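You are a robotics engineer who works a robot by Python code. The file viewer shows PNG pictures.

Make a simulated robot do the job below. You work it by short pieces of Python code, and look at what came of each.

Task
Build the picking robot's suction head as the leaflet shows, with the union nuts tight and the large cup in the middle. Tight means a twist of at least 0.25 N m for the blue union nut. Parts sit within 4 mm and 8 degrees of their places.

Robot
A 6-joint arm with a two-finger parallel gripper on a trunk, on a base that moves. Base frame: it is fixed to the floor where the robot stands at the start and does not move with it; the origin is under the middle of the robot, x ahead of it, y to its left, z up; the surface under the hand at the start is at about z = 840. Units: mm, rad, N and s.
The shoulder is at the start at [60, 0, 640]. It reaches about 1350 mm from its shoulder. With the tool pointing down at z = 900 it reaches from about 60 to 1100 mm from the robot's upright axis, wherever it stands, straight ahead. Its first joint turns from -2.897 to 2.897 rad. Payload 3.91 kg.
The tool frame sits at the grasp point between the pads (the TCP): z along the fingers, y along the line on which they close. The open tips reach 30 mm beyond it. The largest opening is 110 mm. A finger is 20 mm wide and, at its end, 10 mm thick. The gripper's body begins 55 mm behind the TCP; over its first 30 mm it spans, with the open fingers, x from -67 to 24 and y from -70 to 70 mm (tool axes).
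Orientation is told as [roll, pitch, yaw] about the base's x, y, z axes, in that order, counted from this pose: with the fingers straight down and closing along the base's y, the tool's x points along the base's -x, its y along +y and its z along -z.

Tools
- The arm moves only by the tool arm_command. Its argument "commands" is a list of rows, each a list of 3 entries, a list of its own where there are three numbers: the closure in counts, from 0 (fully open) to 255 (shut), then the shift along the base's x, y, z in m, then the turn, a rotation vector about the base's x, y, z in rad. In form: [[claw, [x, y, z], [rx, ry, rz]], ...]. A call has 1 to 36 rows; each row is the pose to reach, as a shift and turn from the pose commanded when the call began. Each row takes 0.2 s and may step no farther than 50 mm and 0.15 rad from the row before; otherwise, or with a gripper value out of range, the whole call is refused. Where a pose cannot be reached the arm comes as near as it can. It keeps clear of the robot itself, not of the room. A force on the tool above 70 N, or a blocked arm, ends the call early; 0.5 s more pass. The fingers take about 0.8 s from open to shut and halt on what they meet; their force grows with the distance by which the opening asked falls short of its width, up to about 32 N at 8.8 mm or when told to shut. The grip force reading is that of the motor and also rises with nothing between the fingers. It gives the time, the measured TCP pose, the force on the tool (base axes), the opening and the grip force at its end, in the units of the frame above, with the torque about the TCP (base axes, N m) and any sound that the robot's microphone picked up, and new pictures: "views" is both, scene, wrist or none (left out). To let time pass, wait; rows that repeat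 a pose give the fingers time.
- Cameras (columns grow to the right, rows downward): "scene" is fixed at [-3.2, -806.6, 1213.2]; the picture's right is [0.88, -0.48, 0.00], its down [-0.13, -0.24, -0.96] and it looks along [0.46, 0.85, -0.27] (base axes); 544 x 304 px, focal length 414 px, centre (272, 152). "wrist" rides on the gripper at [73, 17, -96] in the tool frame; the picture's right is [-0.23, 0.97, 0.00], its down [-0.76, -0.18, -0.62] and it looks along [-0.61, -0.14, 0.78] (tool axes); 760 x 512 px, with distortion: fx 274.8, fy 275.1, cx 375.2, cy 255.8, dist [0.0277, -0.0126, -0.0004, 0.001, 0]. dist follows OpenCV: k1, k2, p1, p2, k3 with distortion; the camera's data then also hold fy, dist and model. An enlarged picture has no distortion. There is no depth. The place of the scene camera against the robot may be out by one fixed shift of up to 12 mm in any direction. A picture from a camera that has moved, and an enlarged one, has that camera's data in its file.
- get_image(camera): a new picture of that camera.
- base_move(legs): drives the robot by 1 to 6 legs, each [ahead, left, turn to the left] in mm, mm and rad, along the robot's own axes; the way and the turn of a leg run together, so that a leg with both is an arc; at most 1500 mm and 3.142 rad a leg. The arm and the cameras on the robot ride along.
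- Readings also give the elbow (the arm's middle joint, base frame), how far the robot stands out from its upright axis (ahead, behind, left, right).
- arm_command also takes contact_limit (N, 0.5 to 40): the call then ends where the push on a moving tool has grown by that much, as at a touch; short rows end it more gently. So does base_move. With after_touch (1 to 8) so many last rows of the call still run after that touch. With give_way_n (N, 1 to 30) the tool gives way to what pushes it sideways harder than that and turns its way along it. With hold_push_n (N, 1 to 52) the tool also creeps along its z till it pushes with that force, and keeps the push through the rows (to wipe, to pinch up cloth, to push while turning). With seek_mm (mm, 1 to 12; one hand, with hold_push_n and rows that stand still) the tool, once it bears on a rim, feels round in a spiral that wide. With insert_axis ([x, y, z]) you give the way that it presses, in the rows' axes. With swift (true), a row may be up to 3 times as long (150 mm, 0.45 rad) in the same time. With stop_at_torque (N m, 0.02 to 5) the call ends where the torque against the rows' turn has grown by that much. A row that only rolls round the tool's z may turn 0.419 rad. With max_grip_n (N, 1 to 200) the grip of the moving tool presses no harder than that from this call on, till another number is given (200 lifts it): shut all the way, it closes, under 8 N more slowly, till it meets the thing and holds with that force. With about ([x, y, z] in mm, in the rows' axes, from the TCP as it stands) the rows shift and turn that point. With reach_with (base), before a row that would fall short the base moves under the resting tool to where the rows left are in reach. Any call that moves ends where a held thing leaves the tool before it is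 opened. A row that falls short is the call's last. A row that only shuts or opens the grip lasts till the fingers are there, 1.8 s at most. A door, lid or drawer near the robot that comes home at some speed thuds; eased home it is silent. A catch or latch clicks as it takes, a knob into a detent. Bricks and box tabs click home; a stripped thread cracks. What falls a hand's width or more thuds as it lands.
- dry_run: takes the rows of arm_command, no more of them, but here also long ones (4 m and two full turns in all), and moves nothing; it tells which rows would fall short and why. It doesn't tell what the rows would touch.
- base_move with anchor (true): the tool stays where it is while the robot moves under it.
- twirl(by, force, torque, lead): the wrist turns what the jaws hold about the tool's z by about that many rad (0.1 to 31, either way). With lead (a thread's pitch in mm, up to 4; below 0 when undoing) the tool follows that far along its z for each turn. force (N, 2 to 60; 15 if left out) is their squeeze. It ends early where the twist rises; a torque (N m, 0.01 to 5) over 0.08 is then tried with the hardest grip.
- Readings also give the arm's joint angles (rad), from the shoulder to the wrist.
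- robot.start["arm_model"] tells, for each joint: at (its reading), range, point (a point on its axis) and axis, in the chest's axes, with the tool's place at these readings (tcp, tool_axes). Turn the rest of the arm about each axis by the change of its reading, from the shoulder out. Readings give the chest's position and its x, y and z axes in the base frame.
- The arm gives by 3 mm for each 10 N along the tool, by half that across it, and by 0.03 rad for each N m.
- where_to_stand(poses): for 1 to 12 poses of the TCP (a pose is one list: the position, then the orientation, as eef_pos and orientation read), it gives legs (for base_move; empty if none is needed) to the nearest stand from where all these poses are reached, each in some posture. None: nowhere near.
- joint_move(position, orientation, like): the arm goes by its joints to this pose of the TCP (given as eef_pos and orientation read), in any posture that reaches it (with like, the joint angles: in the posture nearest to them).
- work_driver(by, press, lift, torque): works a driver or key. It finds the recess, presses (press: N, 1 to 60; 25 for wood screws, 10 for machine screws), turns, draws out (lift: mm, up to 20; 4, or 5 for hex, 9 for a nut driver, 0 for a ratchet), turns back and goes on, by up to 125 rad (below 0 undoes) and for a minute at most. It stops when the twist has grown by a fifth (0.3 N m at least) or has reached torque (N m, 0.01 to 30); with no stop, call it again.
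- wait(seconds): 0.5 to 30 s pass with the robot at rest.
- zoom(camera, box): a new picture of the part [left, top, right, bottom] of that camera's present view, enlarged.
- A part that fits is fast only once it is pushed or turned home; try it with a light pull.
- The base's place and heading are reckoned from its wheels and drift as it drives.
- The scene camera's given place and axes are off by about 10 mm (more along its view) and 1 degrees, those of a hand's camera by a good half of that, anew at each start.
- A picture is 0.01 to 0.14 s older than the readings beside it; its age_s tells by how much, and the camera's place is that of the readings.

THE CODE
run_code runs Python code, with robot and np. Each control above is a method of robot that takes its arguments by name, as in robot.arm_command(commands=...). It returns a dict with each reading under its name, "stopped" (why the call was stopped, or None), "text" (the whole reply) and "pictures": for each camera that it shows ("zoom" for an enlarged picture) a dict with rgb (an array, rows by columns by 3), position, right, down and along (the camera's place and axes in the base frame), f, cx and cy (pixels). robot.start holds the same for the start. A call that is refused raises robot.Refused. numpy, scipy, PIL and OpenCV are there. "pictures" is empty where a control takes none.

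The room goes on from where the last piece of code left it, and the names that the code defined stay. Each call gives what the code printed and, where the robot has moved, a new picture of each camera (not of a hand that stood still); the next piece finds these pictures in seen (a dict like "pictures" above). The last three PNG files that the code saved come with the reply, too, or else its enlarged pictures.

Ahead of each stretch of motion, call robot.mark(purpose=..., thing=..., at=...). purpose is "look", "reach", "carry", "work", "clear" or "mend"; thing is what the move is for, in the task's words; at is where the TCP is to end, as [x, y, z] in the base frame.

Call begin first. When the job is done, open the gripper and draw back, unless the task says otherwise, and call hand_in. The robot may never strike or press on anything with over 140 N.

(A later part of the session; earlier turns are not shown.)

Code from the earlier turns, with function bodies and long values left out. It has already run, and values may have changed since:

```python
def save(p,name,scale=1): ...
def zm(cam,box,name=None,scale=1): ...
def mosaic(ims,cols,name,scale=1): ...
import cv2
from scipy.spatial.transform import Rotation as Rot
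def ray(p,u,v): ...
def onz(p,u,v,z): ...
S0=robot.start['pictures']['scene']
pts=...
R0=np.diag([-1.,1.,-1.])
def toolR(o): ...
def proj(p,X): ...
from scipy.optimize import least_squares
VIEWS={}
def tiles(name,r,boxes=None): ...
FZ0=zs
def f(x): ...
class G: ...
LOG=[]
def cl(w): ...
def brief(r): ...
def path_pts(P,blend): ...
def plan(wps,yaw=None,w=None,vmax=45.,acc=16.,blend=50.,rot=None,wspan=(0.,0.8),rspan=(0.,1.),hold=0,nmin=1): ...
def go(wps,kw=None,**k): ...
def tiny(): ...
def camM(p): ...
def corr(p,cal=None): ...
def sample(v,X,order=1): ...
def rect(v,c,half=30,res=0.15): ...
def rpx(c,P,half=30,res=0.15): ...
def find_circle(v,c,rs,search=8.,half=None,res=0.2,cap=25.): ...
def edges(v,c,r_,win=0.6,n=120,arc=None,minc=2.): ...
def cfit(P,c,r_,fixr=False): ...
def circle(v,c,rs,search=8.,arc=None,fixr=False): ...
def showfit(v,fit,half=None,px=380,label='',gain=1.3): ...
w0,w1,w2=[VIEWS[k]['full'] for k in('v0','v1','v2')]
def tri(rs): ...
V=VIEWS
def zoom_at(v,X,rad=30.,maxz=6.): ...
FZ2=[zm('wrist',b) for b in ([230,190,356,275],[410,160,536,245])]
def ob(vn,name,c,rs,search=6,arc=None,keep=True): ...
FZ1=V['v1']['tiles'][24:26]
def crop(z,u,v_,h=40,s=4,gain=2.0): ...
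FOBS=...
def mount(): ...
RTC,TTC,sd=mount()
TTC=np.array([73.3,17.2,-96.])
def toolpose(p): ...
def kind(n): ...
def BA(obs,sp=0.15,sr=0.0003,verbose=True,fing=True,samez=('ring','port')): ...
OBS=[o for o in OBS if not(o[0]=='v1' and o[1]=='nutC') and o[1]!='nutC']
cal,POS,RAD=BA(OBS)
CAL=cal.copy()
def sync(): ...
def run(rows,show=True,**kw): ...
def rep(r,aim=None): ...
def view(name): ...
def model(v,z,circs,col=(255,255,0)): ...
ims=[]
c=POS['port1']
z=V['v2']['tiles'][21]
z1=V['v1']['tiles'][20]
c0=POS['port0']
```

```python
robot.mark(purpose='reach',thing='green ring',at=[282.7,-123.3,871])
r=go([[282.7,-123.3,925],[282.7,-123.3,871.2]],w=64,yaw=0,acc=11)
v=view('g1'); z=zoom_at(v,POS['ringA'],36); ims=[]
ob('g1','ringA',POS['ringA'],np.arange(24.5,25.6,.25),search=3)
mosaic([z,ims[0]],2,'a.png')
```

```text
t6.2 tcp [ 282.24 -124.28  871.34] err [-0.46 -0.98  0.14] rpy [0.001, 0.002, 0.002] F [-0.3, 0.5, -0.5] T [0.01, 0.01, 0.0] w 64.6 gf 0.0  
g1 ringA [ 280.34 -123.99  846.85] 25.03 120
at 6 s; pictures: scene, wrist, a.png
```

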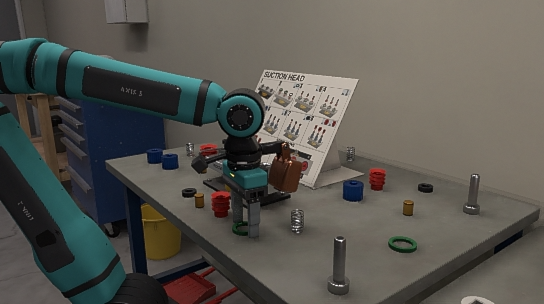

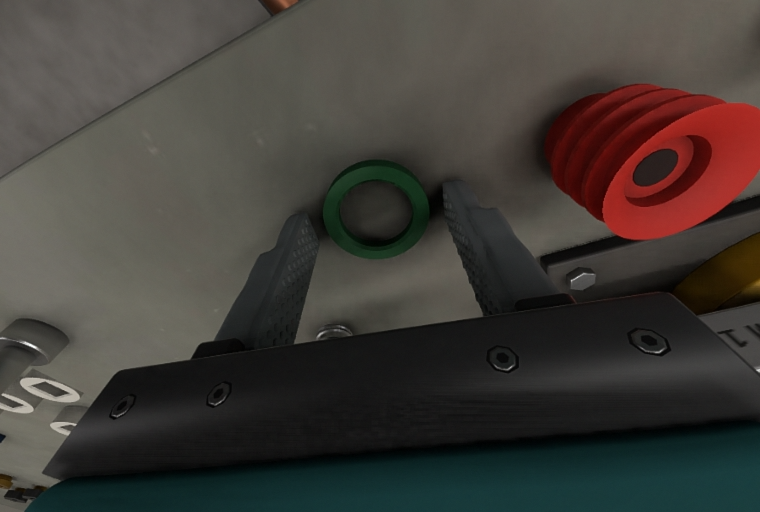

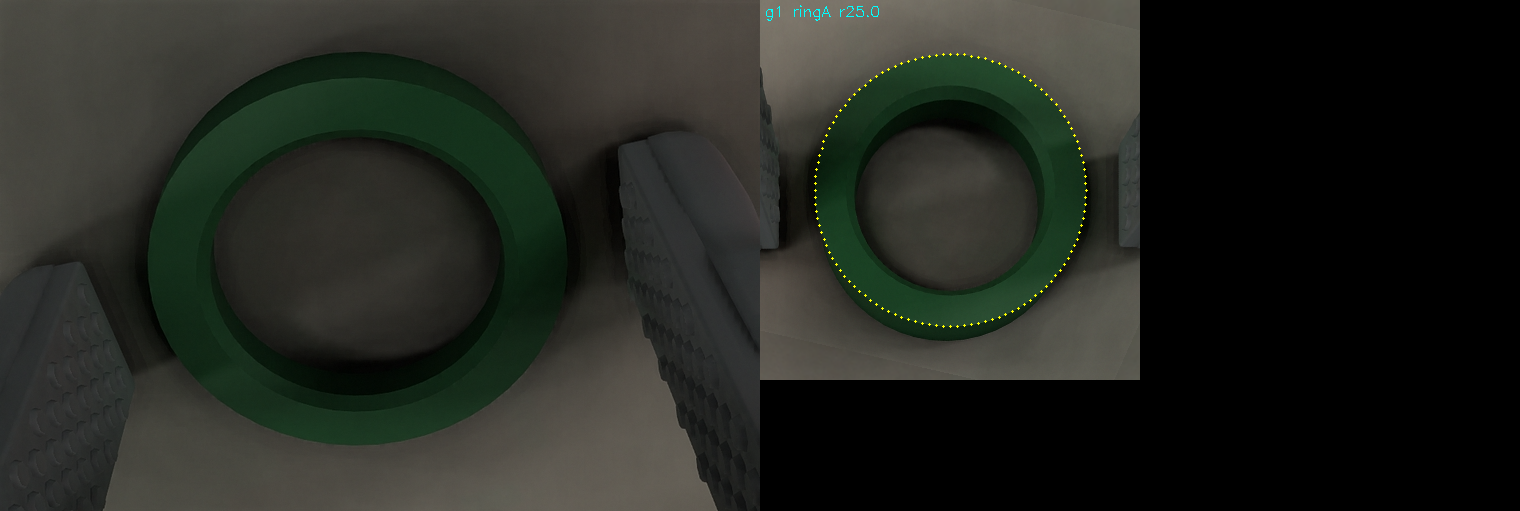

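```python
z=zoom_at(v,POS['cupB'],25); ims=[]
ob('g1','cupB',POS['cupB'],np.arange(19.5,20.6,.25),search=4)
mosaic(ims,2,'a.png')
cal,POS2,RAD=BA(OBS)
cal,POS2,RAD=BA(OBS,sp=1.0,sr=0.001)
print(G.r['eef_pos'],G.r['orientation'],G.r['joint angles'],G.r['chest position'],G.r['chest axes'])
```

```text
g1 cupB [265.29 -33.07 885.87] 19.95 114
cost 151.96874722655411 404 cal [-1.31  0.27  9.73] [2.32 5.74 0.24] +- [0.13 0.36 0.96] [0.74 0.83 0.59] finger [ 9.66  0.78 29.62]
cupB [266.4  -32.45 885.84] +- [0.46 0.16 0.93] r 19.97
port0 [385.39 -12.74 928.87] +- [0.47 0.18 0.97] r 16.83
port1 [371.43  76.39 928.84] +- [0.47 0.17 0.94] r 16.83
port2 [357.42 165.55 928.87] +- [0.49 0.23 0.97] r 16.83
ringA [ 280.9  -123.66  846.9 ] +- [0.46 0.16 0.94] r 25.0
ringB [ 506.58 -325.84  846.98] +- [0.56 0.42 0.97] r 25.0
g1 [0.55 0.28 0.01] [ 0.28 -0.06 -0.1 ]
v0 [-0.01  0.16 -0.17] [ 0.54  0.01 -0.03]
v1 [ 0.43 -0.23  0.08] [-0.37 -0.65 -0.31]
v2 [-0.97 -0.21  0.08] [-0.44  0.7   0.44]
[0.17, 0.31, 0.25, 0.29, 0.12, 0.09, 0.16, 0.25, 0.15, 0.25, 0.29, 0.47]
cost 49.0068220227509 404 cal [-1.35  0.43  9.85] [3.71 5.97 0.39] +- [0.22 0.38 0.96] [1.23 1.44 1.08] finger [ 9.65  0.76 29.65]
cupB [266.34 -32.48 885.87] +- [0.7  0.57 1.26] r 19.98
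port0 [385.32 -12.75 928.99] +- [0.75 0.56 1.24] r 16.82
port1 [371.37  76.31 928.99] +- [0.75 0.65 1.21] r 16.82
port2 [357.43 165.38 929.01] +- [0.78 0.85 1.24] r 16.82
ringA [ 280.8  -123.69  846.81] +- [0.72 0.64 1.33] r 25.0
ringB [ 506.2  -325.38  846.79] +- [1.08 1.2  1.36] r 25.0
g1 [0.42 0.24 0.06] [ 0.56  0.14 -0.1 ]
v0 [-0.07  0.51 -0.36] [ 0.29  0.06 -0.04]
v1 [ 0.76 -0.46  0.02] [-0.22 -0.37 -0.45]
v2 [-1.12 -0.3   0.28] [-0.46  0.19  0.54]
[0.1, 0.16, 0.12, 0.19, 0.11, 0.08, 0.09, 0.16, 0.1, 0.15, 0.28, 0.35]
[282.7, -124.6, 871.8] [0.0, 0.002, 0.0] [0.511, -0.583, 0.0, 2.389, 0.0, 1.337, -0.511] [60.5, -1.2, 640.0] [[1.0, 0.0, -0.0003], [0.0, 1.0, -0.0003], [0.0003, 0.0003, 1.0]]
at 6 s; pictures: a.png
```

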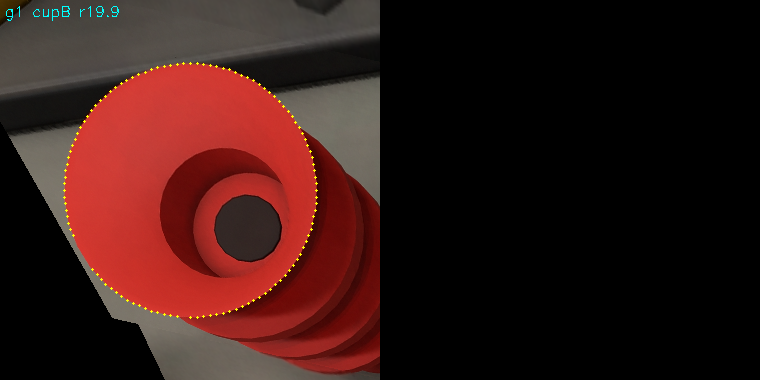

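```python
CAL=cal.copy(); POS.update(POS2)
PORT=[POS['port0'],POS['port1'],POS['port2']]
def grip(w,**kw): return run([[cl(w),[0,0,0],[0,0,0]]],**kw)
def meas(v,c,r_,search=4.,arc=None,rad=None,zoom=True,label='',span=0.04):
    """3D centre of a level circle of known radius from one view"""
    if zoom: zoom_at(v,c,rad or r_+7)
    fit=circle(v,c,r_*(1+np.linspace(-span,span,7)),search,arc)
    o=v.get('fix',corr)(v['full'])['position']; fit['X']=o+(fit['c']-o)*r_/fit['r']
    ims.append(showfit(v,fit,label=f"{label} r{fit['r']:.2f} n{fit['n']}",gain=1.5)); print(label,'at z guess',fit['c'],'r',round(fit['r'],2),'by size',fit['X'],'n',fit['n'])
    return fit
r=grip(44)
robot.mark(purpose='carry',thing='green ring',at=[387,-12.7,938])
off=np.array([1.8,-0.,0])
r=go([G.cmd+[0,0,110],[PORT[0][0]+1.8,PORT[0][1],995],[PORT[0][0]+1.8,PORT[0][1],975]],acc=13,blend=45)
v=view('h1'); ims=[]
fr=meas(v,G.cmd+[-1.8,0,-24.4],25,label='ring'); fp=meas(v,PORT[0],16.82,label='port')
print('ring-tcp',fr['X']-G.cmd,'port-ring',fp['X']-fr['X'])
mosaic(ims,2,'a.png')
```

```text
t7.0 tcp [ 282.4  -124.43  871.12] err [ 0.16 -0.16 -0.22] rpy [0.0, 0.002, 0.002] F [0.4, 0.1, -1.0] T [-0.02, 0.02, 0.03] w 49.3 gf 19.3  {'mean force': [-0.31, -0.28, -0.3]}
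t10.1 tcp [386.65 -13.56 976.65] err [-0.47 -0.8   1.65] rpy [0.002, 0.003, 0.002] F [0.4, -0.5, 0.3] T [0.01, 0.01, -0.03] w 49.3 gf 19.0  
ring at z guess [385.11 -13.56 952.25] r 25.04 by size [385.   -13.54 952.43] n 101
port at z guess [385.06 -13.25 928.99] r 16.83 by size [385.01 -13.24 929.1 ] n 68
ring-tcp [ -1.65   0.02 -24.22] port-ring [  0.     0.3  -23.33]
at 10 s; pictures: scene, wrist, a.png
```

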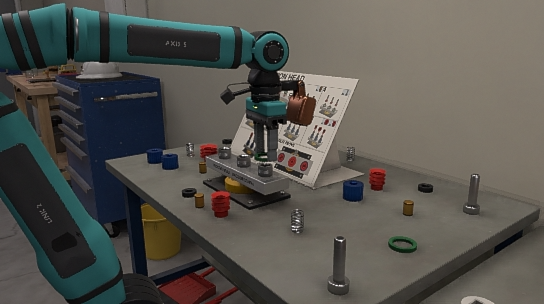

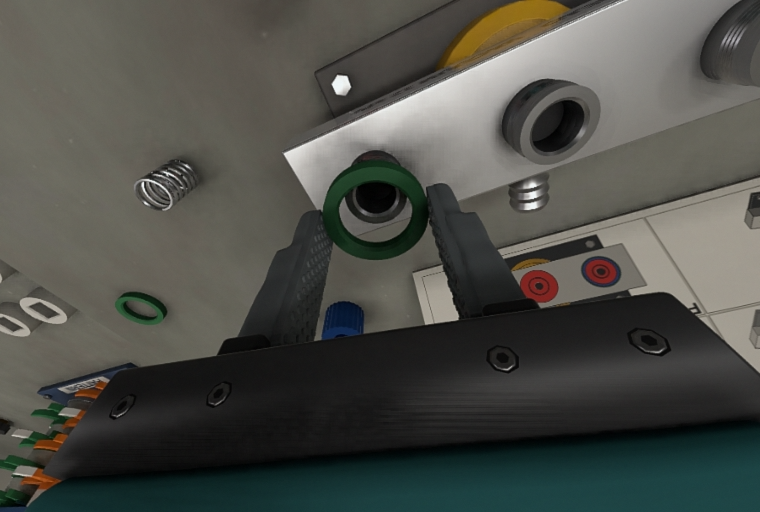

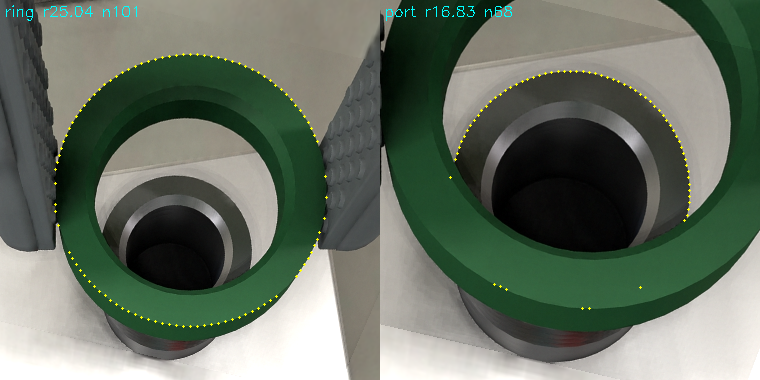

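```python
OBS.append(('h1','port0',fp)); f1=meas(v,PORT[1],16.82,label='port1'); OBS.append(('h1','port1',f1))
d=fp['X']-fr['X']
p0=G.cmd+[d[0],d[1],0]
r=go([[p0[0],p0[1],966],[p0[0],p0[1],935]],vmax=5,acc=5,kw=dict(contact_limit=5))
print(r['text'][:300])
v=view('p1'); z=zoom_at(v,PORT[0]-[0,0,12],36); save(z,'a.png')
```

```text
port1 at z guess [371.    76.21 928.99] r 16.89 by size [370.8   75.91 929.53] n 118
t12.8 tcp [387.12 -11.41 937.24] err [0.47 1.84 2.24] rpy [0.002, 0.003, 0.001] F [0.6, -2.2, -0.4] T [-0.05, -0.02, 0.0] w 49.3 gf 19.0 stopped in row 10: the force on the tool changed by as much as was asked; the commanded pose now lies on the row's line, as far along as the tool got {'stopped in row 10': "the force on the tool changed by as much as was asked; the commanded pose now lies on the row's line, as far along as the tool got"}
time_s: 12.8
eef_pos: [386.9, -11.5, 936.7]
orientation: [-0.002, 0.002, 0.0]
ft_force: [0.6, -2.2, -0.4]
torque: [-0.05, -0.02, 0.0]
grip_width: 49.3
grasp_force: 19.0
joint angles: [0.037, -0.457, 0.0, 2.201, -0.002, 1.398, -0.037]
elbow: [-158.0, 7.1, 1195.2]
joints allow a turn about the tool's
at 13 s; pictures: scene, wrist, a.png
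```

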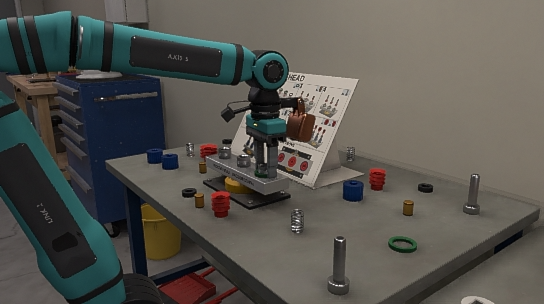

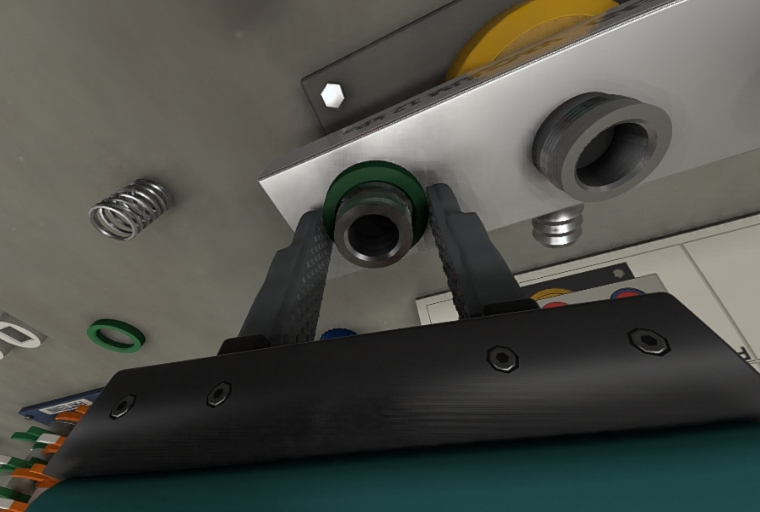

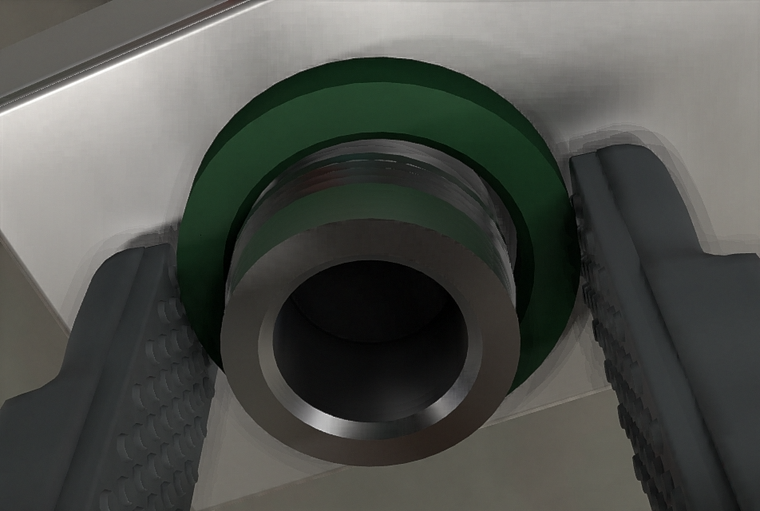

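```python
G.cmd=np.array([387.1,-12.0,937.2]); G.R=Rot.identity(); ERR=[]
def sync():
    p=robot.get_image(camera='wrist')['pictures']['wrist']; G.pic=p
    G.tcp,G.Rt=toolpose(p); G.Rm=Rot.from_matrix(G.Rt@R0); return G.tcp
def run(rows,show=True,**kw):
    c0=G.cmd.copy(); R_=G.R
    r=robot.arm_command(commands=rows,**kw); G.r=r; sync()
    P=np.array([c0]+[c0+np.array(x[1])*1000 for x in rows])
    G.claw=rows[-1][0]
    if r['stopped'] and not kw.get('after_touch'):
        import re
        m=re.search(r'row (\d+)',r['stopped']); k=int(m.group(1)) if m else len(rows)
        lo=max(0,k-3); D=np.concatenate([np.linspace(P[i],P[i+1],50) for i in range(lo,k)])
        G.cmd=D[np.linalg.norm(D-G.tcp,axis=1).argmin()]
        G.R=Rot.from_rotvec(rows[k-1][2])*R_; G.claw=rows[k-1][0]
    else:
        G.cmd=P[-1]; G.R=Rot.from_rotvec(rows[-1][2])*R_
    LOG.append({**{k:v for k,v in r.items() if k!='pictures'},'tcp':G.tcp.copy(),'cmd':G.cmd.copy()})
    if show: rep(r)
    return r
def rep(r):
    ex={k:r[k] for k in r if k not in ('stopped','text','time_s','eef_pos','orientation','ft_force','torque','grip_width','grasp_force','joint angles','elbow','robot x, y, heading','stands out','chest position','chest axes','pictures',"joints allow a turn about the tool's z of") and not k.startswith('stopped')}
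    print(f"t{r['time_s']} tcp",G.tcp,f'err {G.tcp-G.cmd}','rpy',G.Rm.as_euler('xyz').round(3).tolist(),'F',r['ft_force'],'T',r['torque'],'w',r['grip_width'],'gf',r['grasp_force'],(r['stopped'] or '')[:70],ex or '')
def release_and(wps,wrel,w=None,pre=2,**k):
    """open to wrel in place, then go on in the same call"""
    G.claw=cl(wrel); rows=[[cl(wrel),[0,0,0],[0,0,0]]]*pre+plan(wps,w=w,**k)
    return run(rows)
sync()
cal,POS2,RAD=BA(OBS,sp=0.8,sr=0.0008); CAL=cal.copy(); POS.update(POS2); PORT=[POS['port0'],POS['port1'],POS['port2']]
robot.mark(purpose='clear',thing='green ring',at=[387,-12,985])
r=grip(60)
B=POS['ringB']
robot.mark(purpose='reach',thing='green ring',at=[B[0],B[1],871])
r=go([G.cmd+[0,0,58],[B[0],B[1],950],[B[0],B[1],871.2]],w=68,acc=13,blend=40,wspan=(.2,.7))
v=view('g2'); ims=[]
f=meas(v,B,25,label='ringB'); print(f['X']-G.tcp); OBS.append(('g2','ringB',f))
mosaic(ims,2,'a.png')
```

```text
cost 54.6995561108204 457 cal [-1.3   0.4   9.85] [3.53 5.65 0.36] +- [0.2  0.37 0.96] [1.1  1.3  1.05] finger [ 9.65  0.76 29.65]
cupB [266.24 -32.57 886.06] +- [0.59 0.42 1.12] r 19.97
port0 [385.24 -12.89 929.01] +- [0.62 0.4  1.1 ] r 16.81
port1 [371.23  76.2  929.15] +- [0.62 0.48 1.09] r 16.81
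port2 [357.32 165.25 929.11] +- [0.65 0.66 1.11] r 16.81
ringA [ 280.69 -123.76  847.03] +- [0.61 0.49 1.17] r 25.0
ringB [ 506.05 -325.46  847.01] +- [0.93 0.97 1.2 ] r 25.0
g1 [0.33 0.16 0.25] [ 0.55  0.11 -0.07]
h1 [ 0.4   0.33 -0.4 ] [-0.1  -0.04 -0.2 ]
v0 [-0.16  0.4  -0.34] [ 0.28  0.08 -0.07]
v1 [ 0.65 -0.54  0.08] [-0.17 -0.31 -0.33]
v2 [-1.23 -0.36  0.41] [-0.45  0.16  0.62]
[0.1, 0.16, 0.11, 0.2, 0.13, 0.09, 0.09, 0.16, 0.11, 0.16, 0.28, 0.37, 0.24, 0.17]
t13.4 tcp [386.96 -10.91 937.39] err [-0.14  1.09  0.19] rpy [0.002, 0.004, 0.001] F [0.4, -0.6, -0.1] T [0.01, -0.02, 0.0] w 60.0 gf 0.0  {'mean force': [0.22, -0.45, -0.04]}
t17.5 tcp [ 506.09 -324.64  872.83] err [0.05 0.82 1.63] rpy [0.005, -0.0, -0.002] F [-0.5, 0.3, 0.6] T [0.02, -0.03, -0.02] w 67.8 gf 0.2  
ringB at z guess [ 507.34 -325.24  847.01] r 25.4 by size [ 506.25 -325.    848.83] n 120
[  0.16  -0.36 -24.  ]
at 17 s; pictures: scene, wrist, a.png
```

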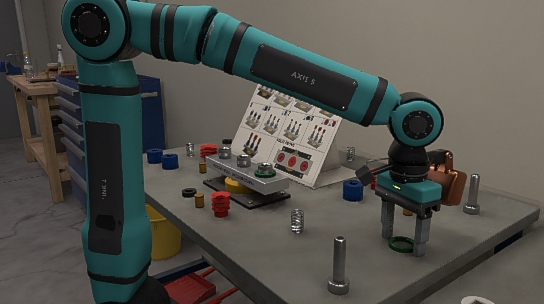

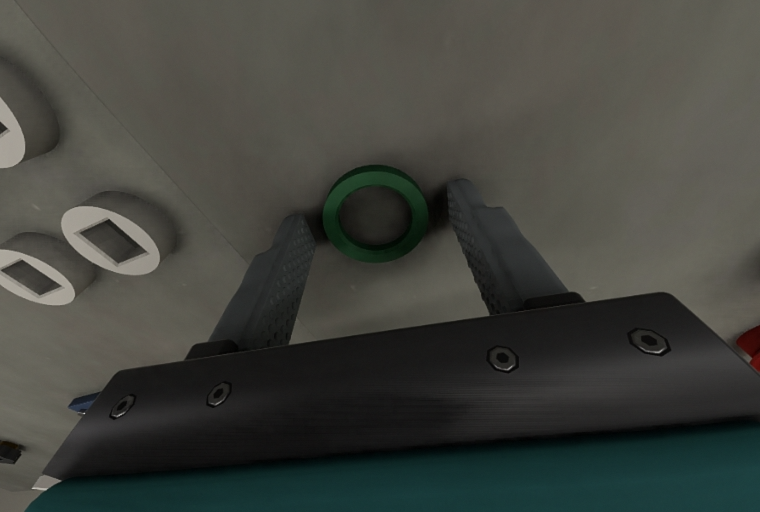

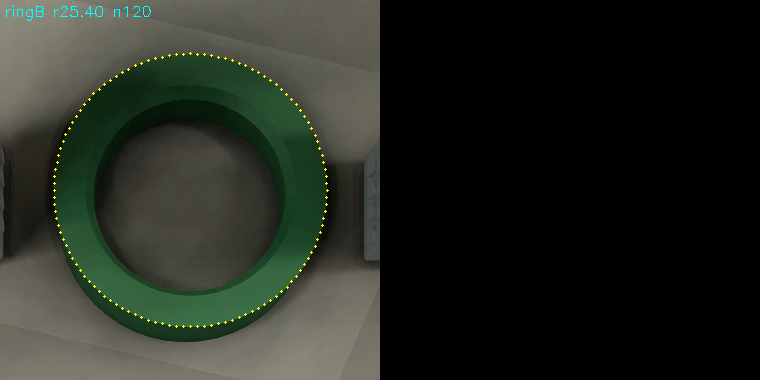

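```python
r=grip(44)
P=PORT[1]
robot.mark(purpose='carry',thing='green ring',at=[P[0],P[1],937])
r=go([G.cmd+[0,0,75],[P[0]+25,P[1]-110,1000],[P[0],P[1],1000],[P[0],P[1],975]],acc=13,blend=40)
v=view('h2'); ims=[]
fr=meas(v,G.tcp+[0,0,-24.1],25,label='ring'); fp=meas(v,P,16.82,label='port'); OBS.append(('h2','port1',fp))
f2=meas(v,PORT[2],16.82,label='port2'); OBS.append(('h2','port2',f2))
print('ring-tcp',fr['X']-G.tcp,'port-ring',fp['X']-fr['X'])
mosaic(ims,3,'a.png')
```

```text
t18.2 tcp [ 506.16 -324.81  872.41] err [0.12 0.65 1.21] rpy [0.007, 0.001, -0.002] F [-0.1, 0.2, 0.7] T [-0.02, -0.01, -0.01] w 48.8 gf 15.8  {'mean force': [-0.17, 0.21, 0.1]}
t22.3 tcp [371.21  77.27 975.27] err [-0.02  1.07  0.27] rpy [0.005, 0.001, -0.001] F [-0.4, -0.2, 0.1] T [-0.02, 0.0, 0.02] w 48.8 gf 16.4  
ring at z guess [371.94  77.27 951.17] r 25.17 by size [371.49  77.36 951.93] n 103
port at z guess [371.53  77.09 929.15] r 16.73 by size [371.9   77.02 928.42] n 65
port2 at z guess [357.63 165.96 929.11] r 16.76 by size [357.81 166.22 928.65] n 117
ring-tcp [  0.27   0.09 -23.34] port-ring [  0.41  -0.34 -23.5 ]
at 22 s; pictures: scene, wrist, a.png
```

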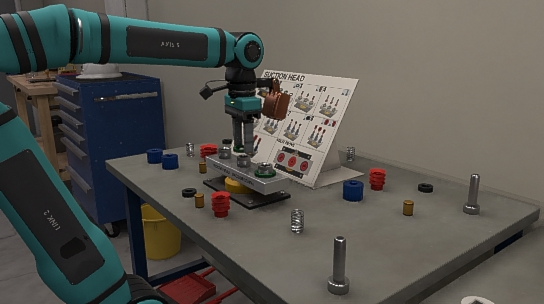

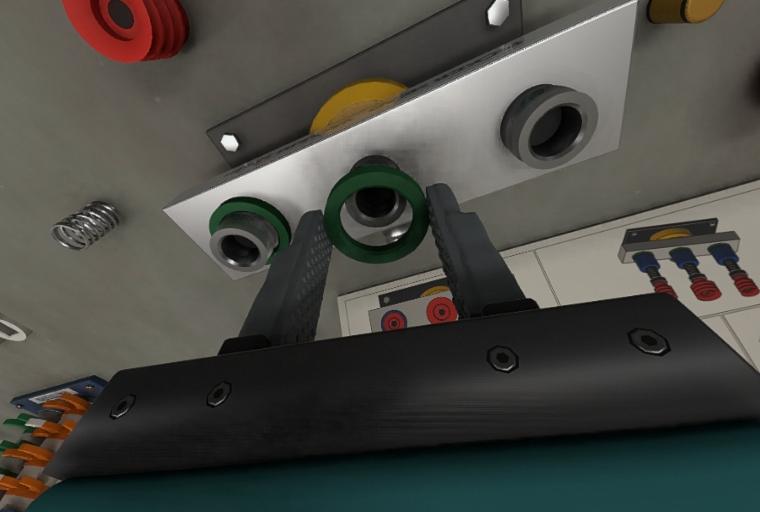

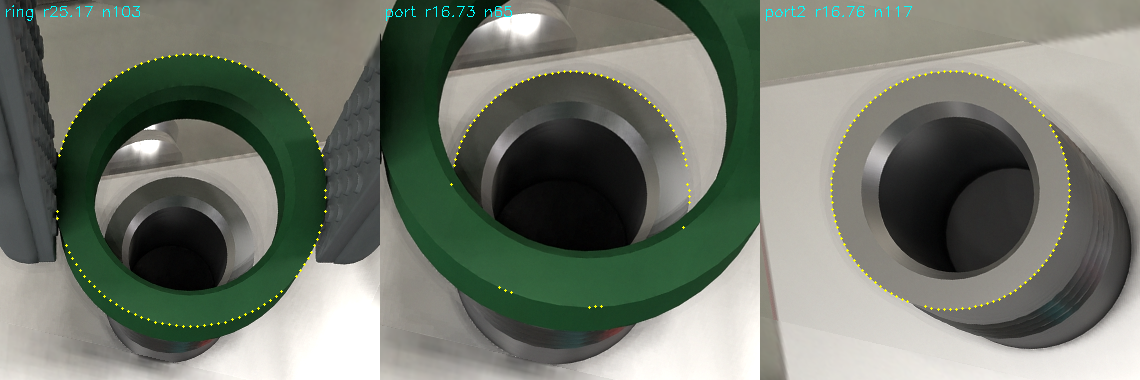

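```python
def lower(d,zend,lim=5,zmid=None,show=True,**kw):
    p0=G.cmd+[d[0],d[1],0]; zmid=G.cmd[2]-7 if zmid is None else zmid
    return go([[p0[0],p0[1],zmid],[p0[0],p0[1],zend]],vmax=5,acc=5,blend=3,kw=dict(contact_limit=lim,**kw))
r=lower(fp['X']-fr['X'],934)
v=view('p2'); ims=[]; f=meas(v,PORT[1],16.82,label='port'); print(f['X']-G.tcp); OBS.append(('p2','port1',f))
z=zoom_at(v,PORT[1]-[0,0,12],36); mosaic([z,ims[0]],2,'a.png')
if G.tcp[2]<938.5:
    robot.mark(purpose='clear',thing='green ring',at=[371,76,1000]); r=grip(60)
```

```text
t24.9 tcp [372.24  77.31 936.27] err [0.61 1.46 0.03] rpy [0.005, 0.001, 0.001] F [0.0, -0.9, 0.6] T [0.02, 0.05, -0.02] w 48.8 gf 16.3 stopped in row 9: the force on the tool changed by as much as was aske 
port at z guess [371.87  77.01 929.15] r 16.78 by size [372.04  76.98 928.91] n 114
[-0.21 -0.34 -7.35]
t25.4 tcp [372.9   75.53 937.  ] err [ 1.26 -0.33  0.76] rpy [0.005, 0.003, -0.001] F [-0.3, -0.2, 0.5] T [-0.01, -0.01, 0.0] w 60.0 gf 0.1  {'mean force': [-0.02, -0.34, -0.04]}
at 25 s; pictures: scene, wrist, a.png
```

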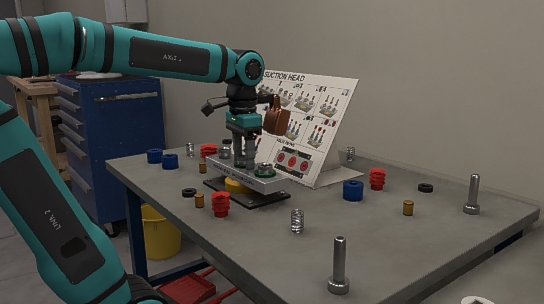

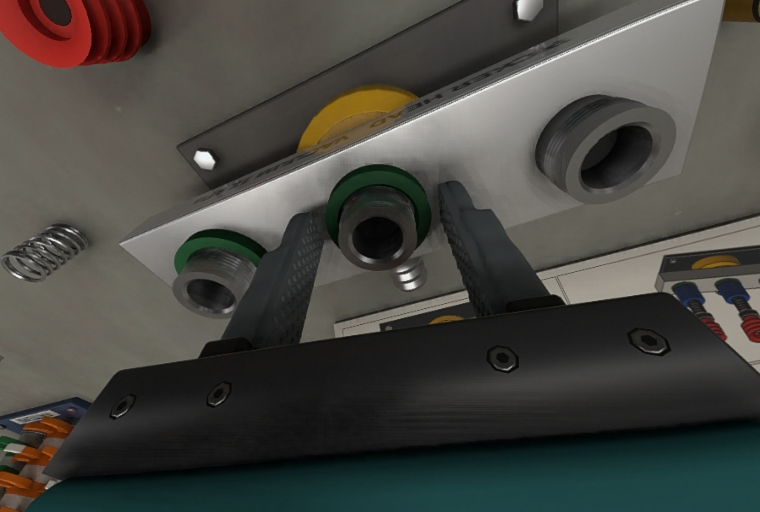

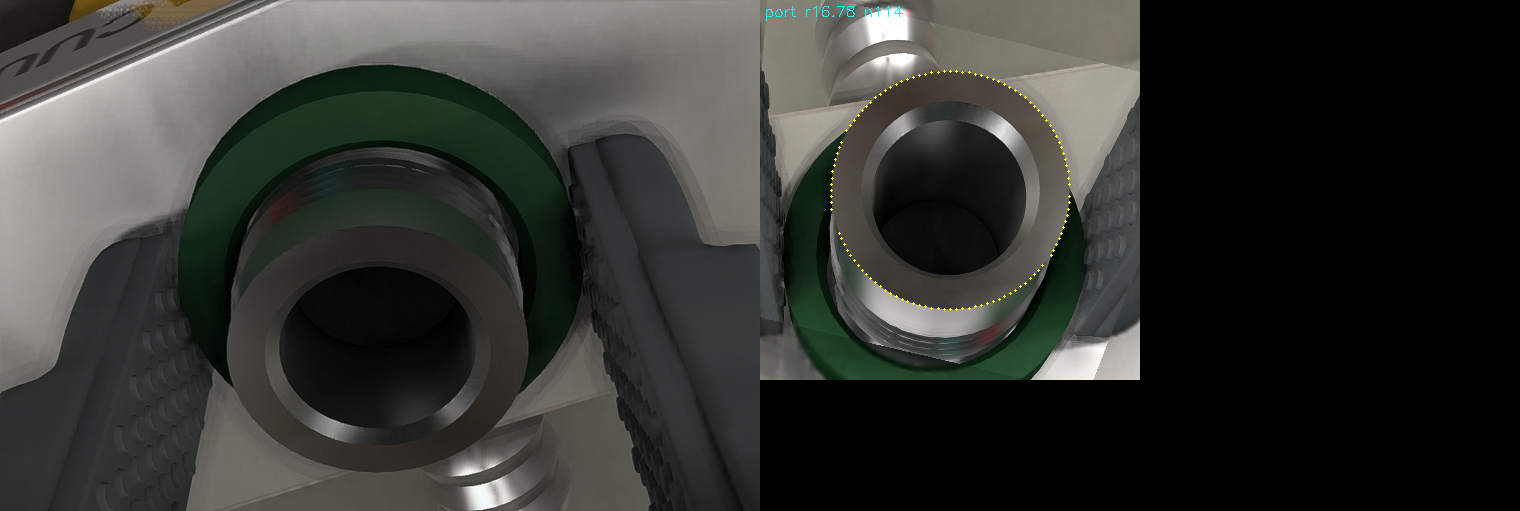

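```python
v=view('p2b'); ims=[]; f=meas(v,PORT[1],16.82,label='port'); print(f['X']-G.tcp); OBS.append(('p2b','port1',f))
cal,POS2,RAD=BA(OBS,sp=0.8,sr=0.001); CAL=cal.copy(); POS.update(POS2); PORT=[POS['port0'],POS['port1'],POS['port2']]
ims=[]
o1=circle(V['v0'],onz(corr(w0),232,134,876),np.arange(9.5,11,.25),4); print('nutC',o1['c'],o1['r'])
w1c,w0c,w2c=corr(w1),corr(w0),corr(w2)
print('nutC',tri([ray(w0c,232,134),ray(w1c,323.5,265)]))
print('cupC',tri([ray(w0c,281,200.5),ray(w1c,350,303)]))
print('stemA',tri([ray(w1c,4,170),ray(w2c,47,291)]))
print('leafBR',tri([ray(w0c,289.5,61),ray(w1c,369.5,217.5)]))
sz=[zm('scene',b) for b in ([195,135,285,186],[325,160,415,211],[295,225,385,276],[420,160,510,211],[170,180,260,231],[290,60,380,111])]
mosaic(sz,2,'a.png',1.4)
```

```text
port at z guess [372.64  76.03 929.15] r 16.87 by size [372.46  76.06 929.41] n 111
[-0.44  0.54 -7.58]
cost 87.95751098111823 615 cal [-1.22  0.29  9.82] [2.74 5.12 0.52] +- [0.16 0.36 0.96] [0.91 1.04 0.94] finger [ 9.65  0.76 29.65]
cupB [266.58 -32.26 886.36] +- [0.53 0.34 1.01] r 19.96
port0 [385.5  -12.64 929.28] +- [0.55 0.32 1.01] r 16.8
port1 [371.54  76.41 929.38] +- [0.55 0.34 1.  ] r 16.8
port2 [357.69 165.43 929.3 ] +- [0.57 0.45 1.01] r 16.8
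ringA [ 281.01 -123.41  847.39] +- [0.55 0.39 1.04] r 24.98
ringB [ 506.14 -325.13  847.57] +- [0.71 0.62 1.04] r 24.98
g1 [0.72 0.46 0.55] [ 0.79  0.3  -0.01]
g2 [-0.04 -0.13 -1.33] [-0.15  0.23 -0.01]
h1 [ 0.68  0.58 -0.19] [-0.04 -0.06 -0.33]
h2 [-0.09 -0.69  0.48] [ 0.09 -0.06  0.07]
p2 [-0.35 -0.62  0.22] [-0.23 -0.28 -0.07]
p2b [-0.79  0.28 -0.24] [-0.06 -0.22  0.01]
v0 [-0.08  0.38 -0.27] [ 0.36  0.1  -0.06]
v1 [ 0.85 -0.27  0.2 ] [-0.06 -0.33 -0.38]
v2 [-0.89  0.01  0.58] [-0.48  0.32  0.61]
[0.1, 0.16, 0.11, 0.21, 0.13, 0.11, 0.11, 0.17, 0.11, 0.16, 0.28, 0.4, 0.2, 0.17, 0.26, 0.35, 0.26, 0.62, 0.54]
nutC [576.06 -96.48 876.  ] 10.084056375690116
nutC (array([574.06, -95.49, 875.34]), [0.15, 0.15])
cupC (array([670.16, -75.42, 879.44]), [1.24, 1.24])
stemA (array([ 321.58, -373.84,  925.8 ]), [1.05, 1.05])
leafBR (array([521.38,  -3.49, 841.89]), [0.62, 0.62])
at 25 s; pictures: a.png
```

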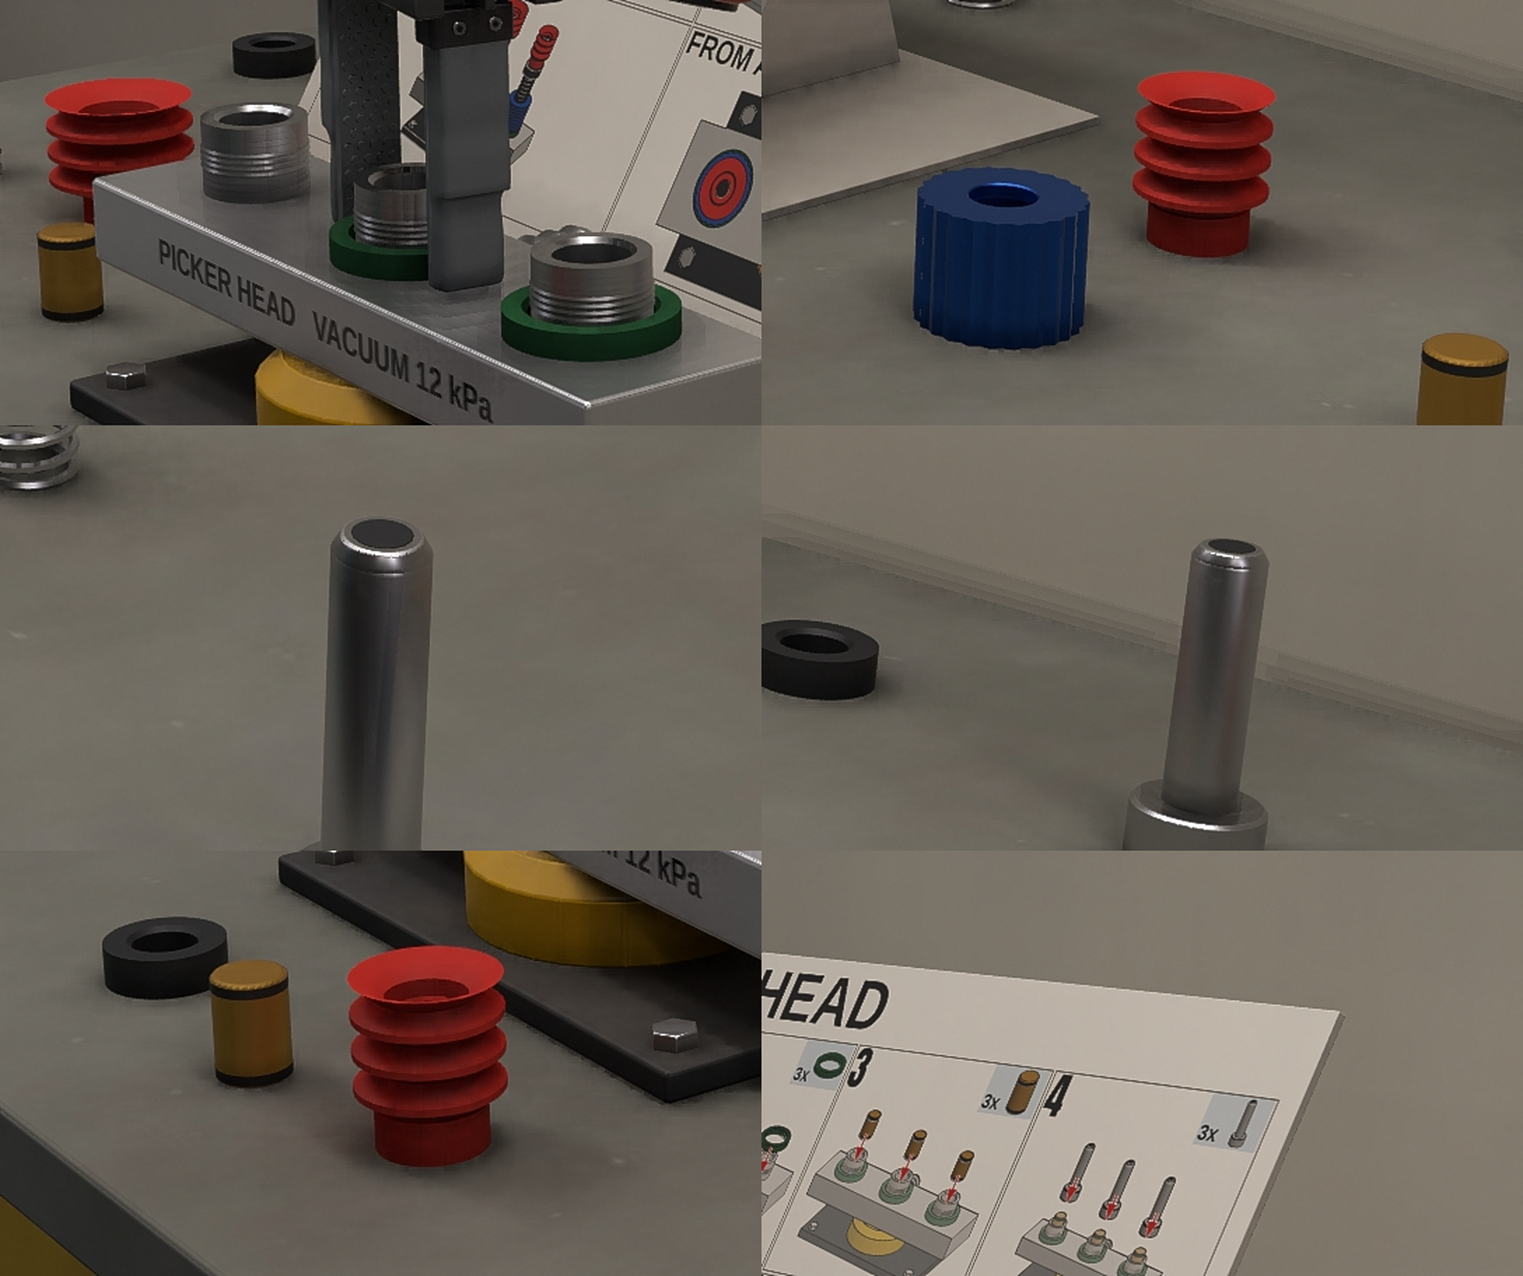

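```python
def tp(k,u,v_): return sz[k],(u/1.4-544*(k%2),v_/1.4-304*(k//2))
o=circle(V['v2'],[321.6,-373.8,926],np.arange(4,5.6,.2),4); 
SP=[(*tp(0,254,118),POS['port2']),(*tp(0,592,250),POS['port0']),(*tp(1,1003,194),np.array([576,-96.3,876.3])),(*tp(4,426,975),POS['cupB']),
    (S0,(402.6,243.2),POS['ringB']),(S0,(245,227.2),POS['ringA'])]
def fs(x): return np.concatenate([(proj(corr(z,x),X)[0]-uv)/z['f']*1000/(0.5 if z['f']>1000 else 1.2) for z,uv,X in SP]+[x[:3]/12,x[3:]/0.02])
s=least_squares(fs,np.zeros(6)); SCAL=s.x; print(SCAL[:3],SCAL[3:]*1000,s.fun)
sc=lambda z:corr(z,SCAL)
for k,(u,v_,z) in pts.items(): print(k,onz(sc(S0),u,v_,z-0.3))
z,uv=tp(5,1341,1012); print('leafTR',tri([ray(sc(z),*uv),ray(w0c,314,316)]))
z,uv=tp(2,382,533); print('stemA',tri([ray(sc(z),*uv),ray(w1c,4,170),ray(w2c,47,291)]))
z,uv=tp(3,1232,547); print('stemB',tri([ray(sc(z),*uv),ray(w0c,169,286)]))
z,uv=tp(1,1207,93); print('cupC',tri([ray(sc(z),*uv),ray(w0c,281,200.5)]))
z,uv=tp(4,249,974); print('filtB',tri([ray(sc(z),*uv),ray(w2c,545,28)]))
z,uv=tp(0,275,43); print('colA',onz(sc(z),*uv,850))
print('leafBL',onz(w1c,680,116,842))
print('leafTL',onz(sc(S0),264.5,69.5,1075))
tiny()
```

```text
[-12.35   0.96 -21.6 ] [-7.15 -7.79  9.94] [-0.38 -1.39 -0.6   0.68  1.16  0.99  0.28  0.96 -0.56 -1.73 -0.5  -1.16 -1.03  0.08 -1.8  -0.36 -0.39  0.5 ]
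ringA [ 280.87 -124.57  842.7 ]
ringB [ 505.18 -325.77  842.7 ]
filtA [327.4  270.38 839.7 ]
filtB [241.69  41.84 839.7 ]
filtC [ 624.83 -223.67  839.7 ]
stemA [ 324.48 -376.2   839.7 ]
stemB [ 748.92 -288.15  839.7 ]
nutA [233.46 448.93 839.7 ]
nutB [259.66 363.41 839.7 ]
nutC [575.8  -96.93 839.7 ]
sprA [347.11 446.26 839.7 ]
sprB [ 370.04 -178.13  839.7 ]
sprC [770.21 159.9  839.7 ]
colA [514.78 540.48 839.7 ]
colB [242.24 119.86 839.7 ]
colC [ 764.82 -144.77  839.7 ]
cupL [380.39 363.11 839.7 ]
cupB [265.76 -31.71 839.7 ]
cupC [669.3  -73.83 839.7 ]
plate1 [298.43 181.98 839.7 ]
plate2 [329.87 -43.76 839.7 ]
plate3 [447.67 -23.68 839.7 ]
leafR [528.54  -1.12 839.7 ]
leafRb [739.03  52.41 839.7 ]
tableFR [ 891.52 -350.8   839.7 ]
tableNL [140.46 246.83 839.7 ]
tableN [ 208.59 -343.14  839.7 ]
tableL [189.33 538.77 839.7 ]
leafTR (array([ 671.25,   16.15, 1104.48]), [0.06, 0.06])
stemA (array([ 322.4 , -375.11,  925.58]), [1.54, 1.3, 1.35])
stemB (array([ 748.19, -286.27,  925.77]), [0.41, 0.41])
cupC (array([669.26, -72.96, 883.72]), [1.36, 1.36])
filtB (array([240.54,  33.11, 869.59]), [0.6, 0.6])
colA [515.09 541.76 850.  ]
leafBL [467.64 417.85 842.  ]
leafTL [ 777.77  751.26 1075.  ]
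at 25 s; pictures: n.png
```

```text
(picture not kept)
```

```python
robot.mark(purpose='reach',thing='green ring',at=[500,530,1110])
r=go([G.cmd+[0,0,75],[400,400,1100],[500,530,1110]],w=68,yaw=-0.15,acc=13,blend=70,rspan=(.15,1),wspan=(.15,.7))
v=view('l1')
```

```text
t29.7 tcp [ 502.46  530.17 1108.67] err [ 2.46  0.17 -1.33] rpy [-0.004, -0.0, -0.15] F [-0.1, -0.4, -0.4] T [0.02, -0.01, 0.0] w 68.0 gf 0.1
at 30 s; pictures: scene, wrist
```

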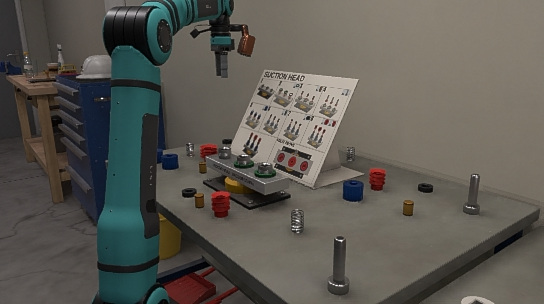

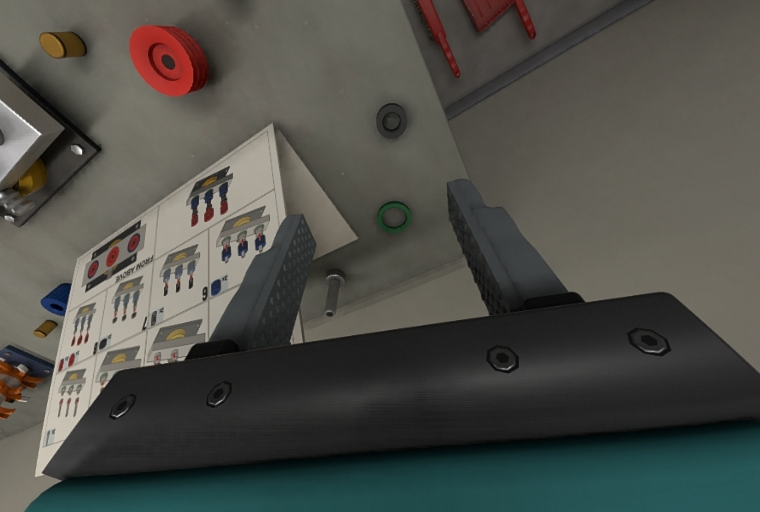

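```python
ims=[]; q=corr(v['full'])
f=meas(v,onz(q,394,216,847),25,label='ringC',search=6); OBS.append(('l1','ringC',f)); POS['ringC']=f['c']
X=onz(q,329,314,925.7); z1=zoom_at(v,X,30); print('stemC',X,onz(q,336,274,845))
X=onz(q,391,121,850); z2=zoom_at(v,X,25); print('colA',X)
X=onz(q,160,61,886); z3=zoom_at(v,X,35); print('cupL',X)
X=onz(q,52,44,870); z4=zoom_at(v,X,25); print('filtA',X)
print('leafBL',onz(q,274,123,842),'base back left',onz(q,357,239,842))
print('table edge',onz(q,400,0,840),onz(q,447,118,840),onz(q,467,180,840))
print('wall foot',onz(q,305,323,840),onz(q,466,258,840),onz(q,305,331,840),onz(q,468,264,840))
z5=zm('wrist',[250,110,500,350])
mosaic([z1,z2,z3,z5],2,'a.png')
a=[zm('scene',b) for b in ([190,0,280,85],)]
mosaic(a+ims,2,'b.png',1.3)
```

```text
ringC at z guess [642.7  503.73 847.  ] r 24.98 by size [642.89 503.68 846.68] n 120
stemC [717.51 368.86 925.7 ] [710.71 373.99 845.  ]
colA [516.48 543.38 850.  ]
cupL [383.33 363.94 886.  ]
filtA [331.26 269.37 870.  ]
leafBL [469.43 413.19 842.  ] base back left [658.63 436.66 842.  ]
table edge [423.49 585.67 840.  ] [540.27 605.44 840.  ] [625.95 614.23 840.  ]
wall foot [812.74 251.2  840.  ] [762.07 589.06 840.  ] [836.02 237.46 840.  ] [776.44 589.87 840.  ]
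at 30 s; pictures: a.png, b.png
```

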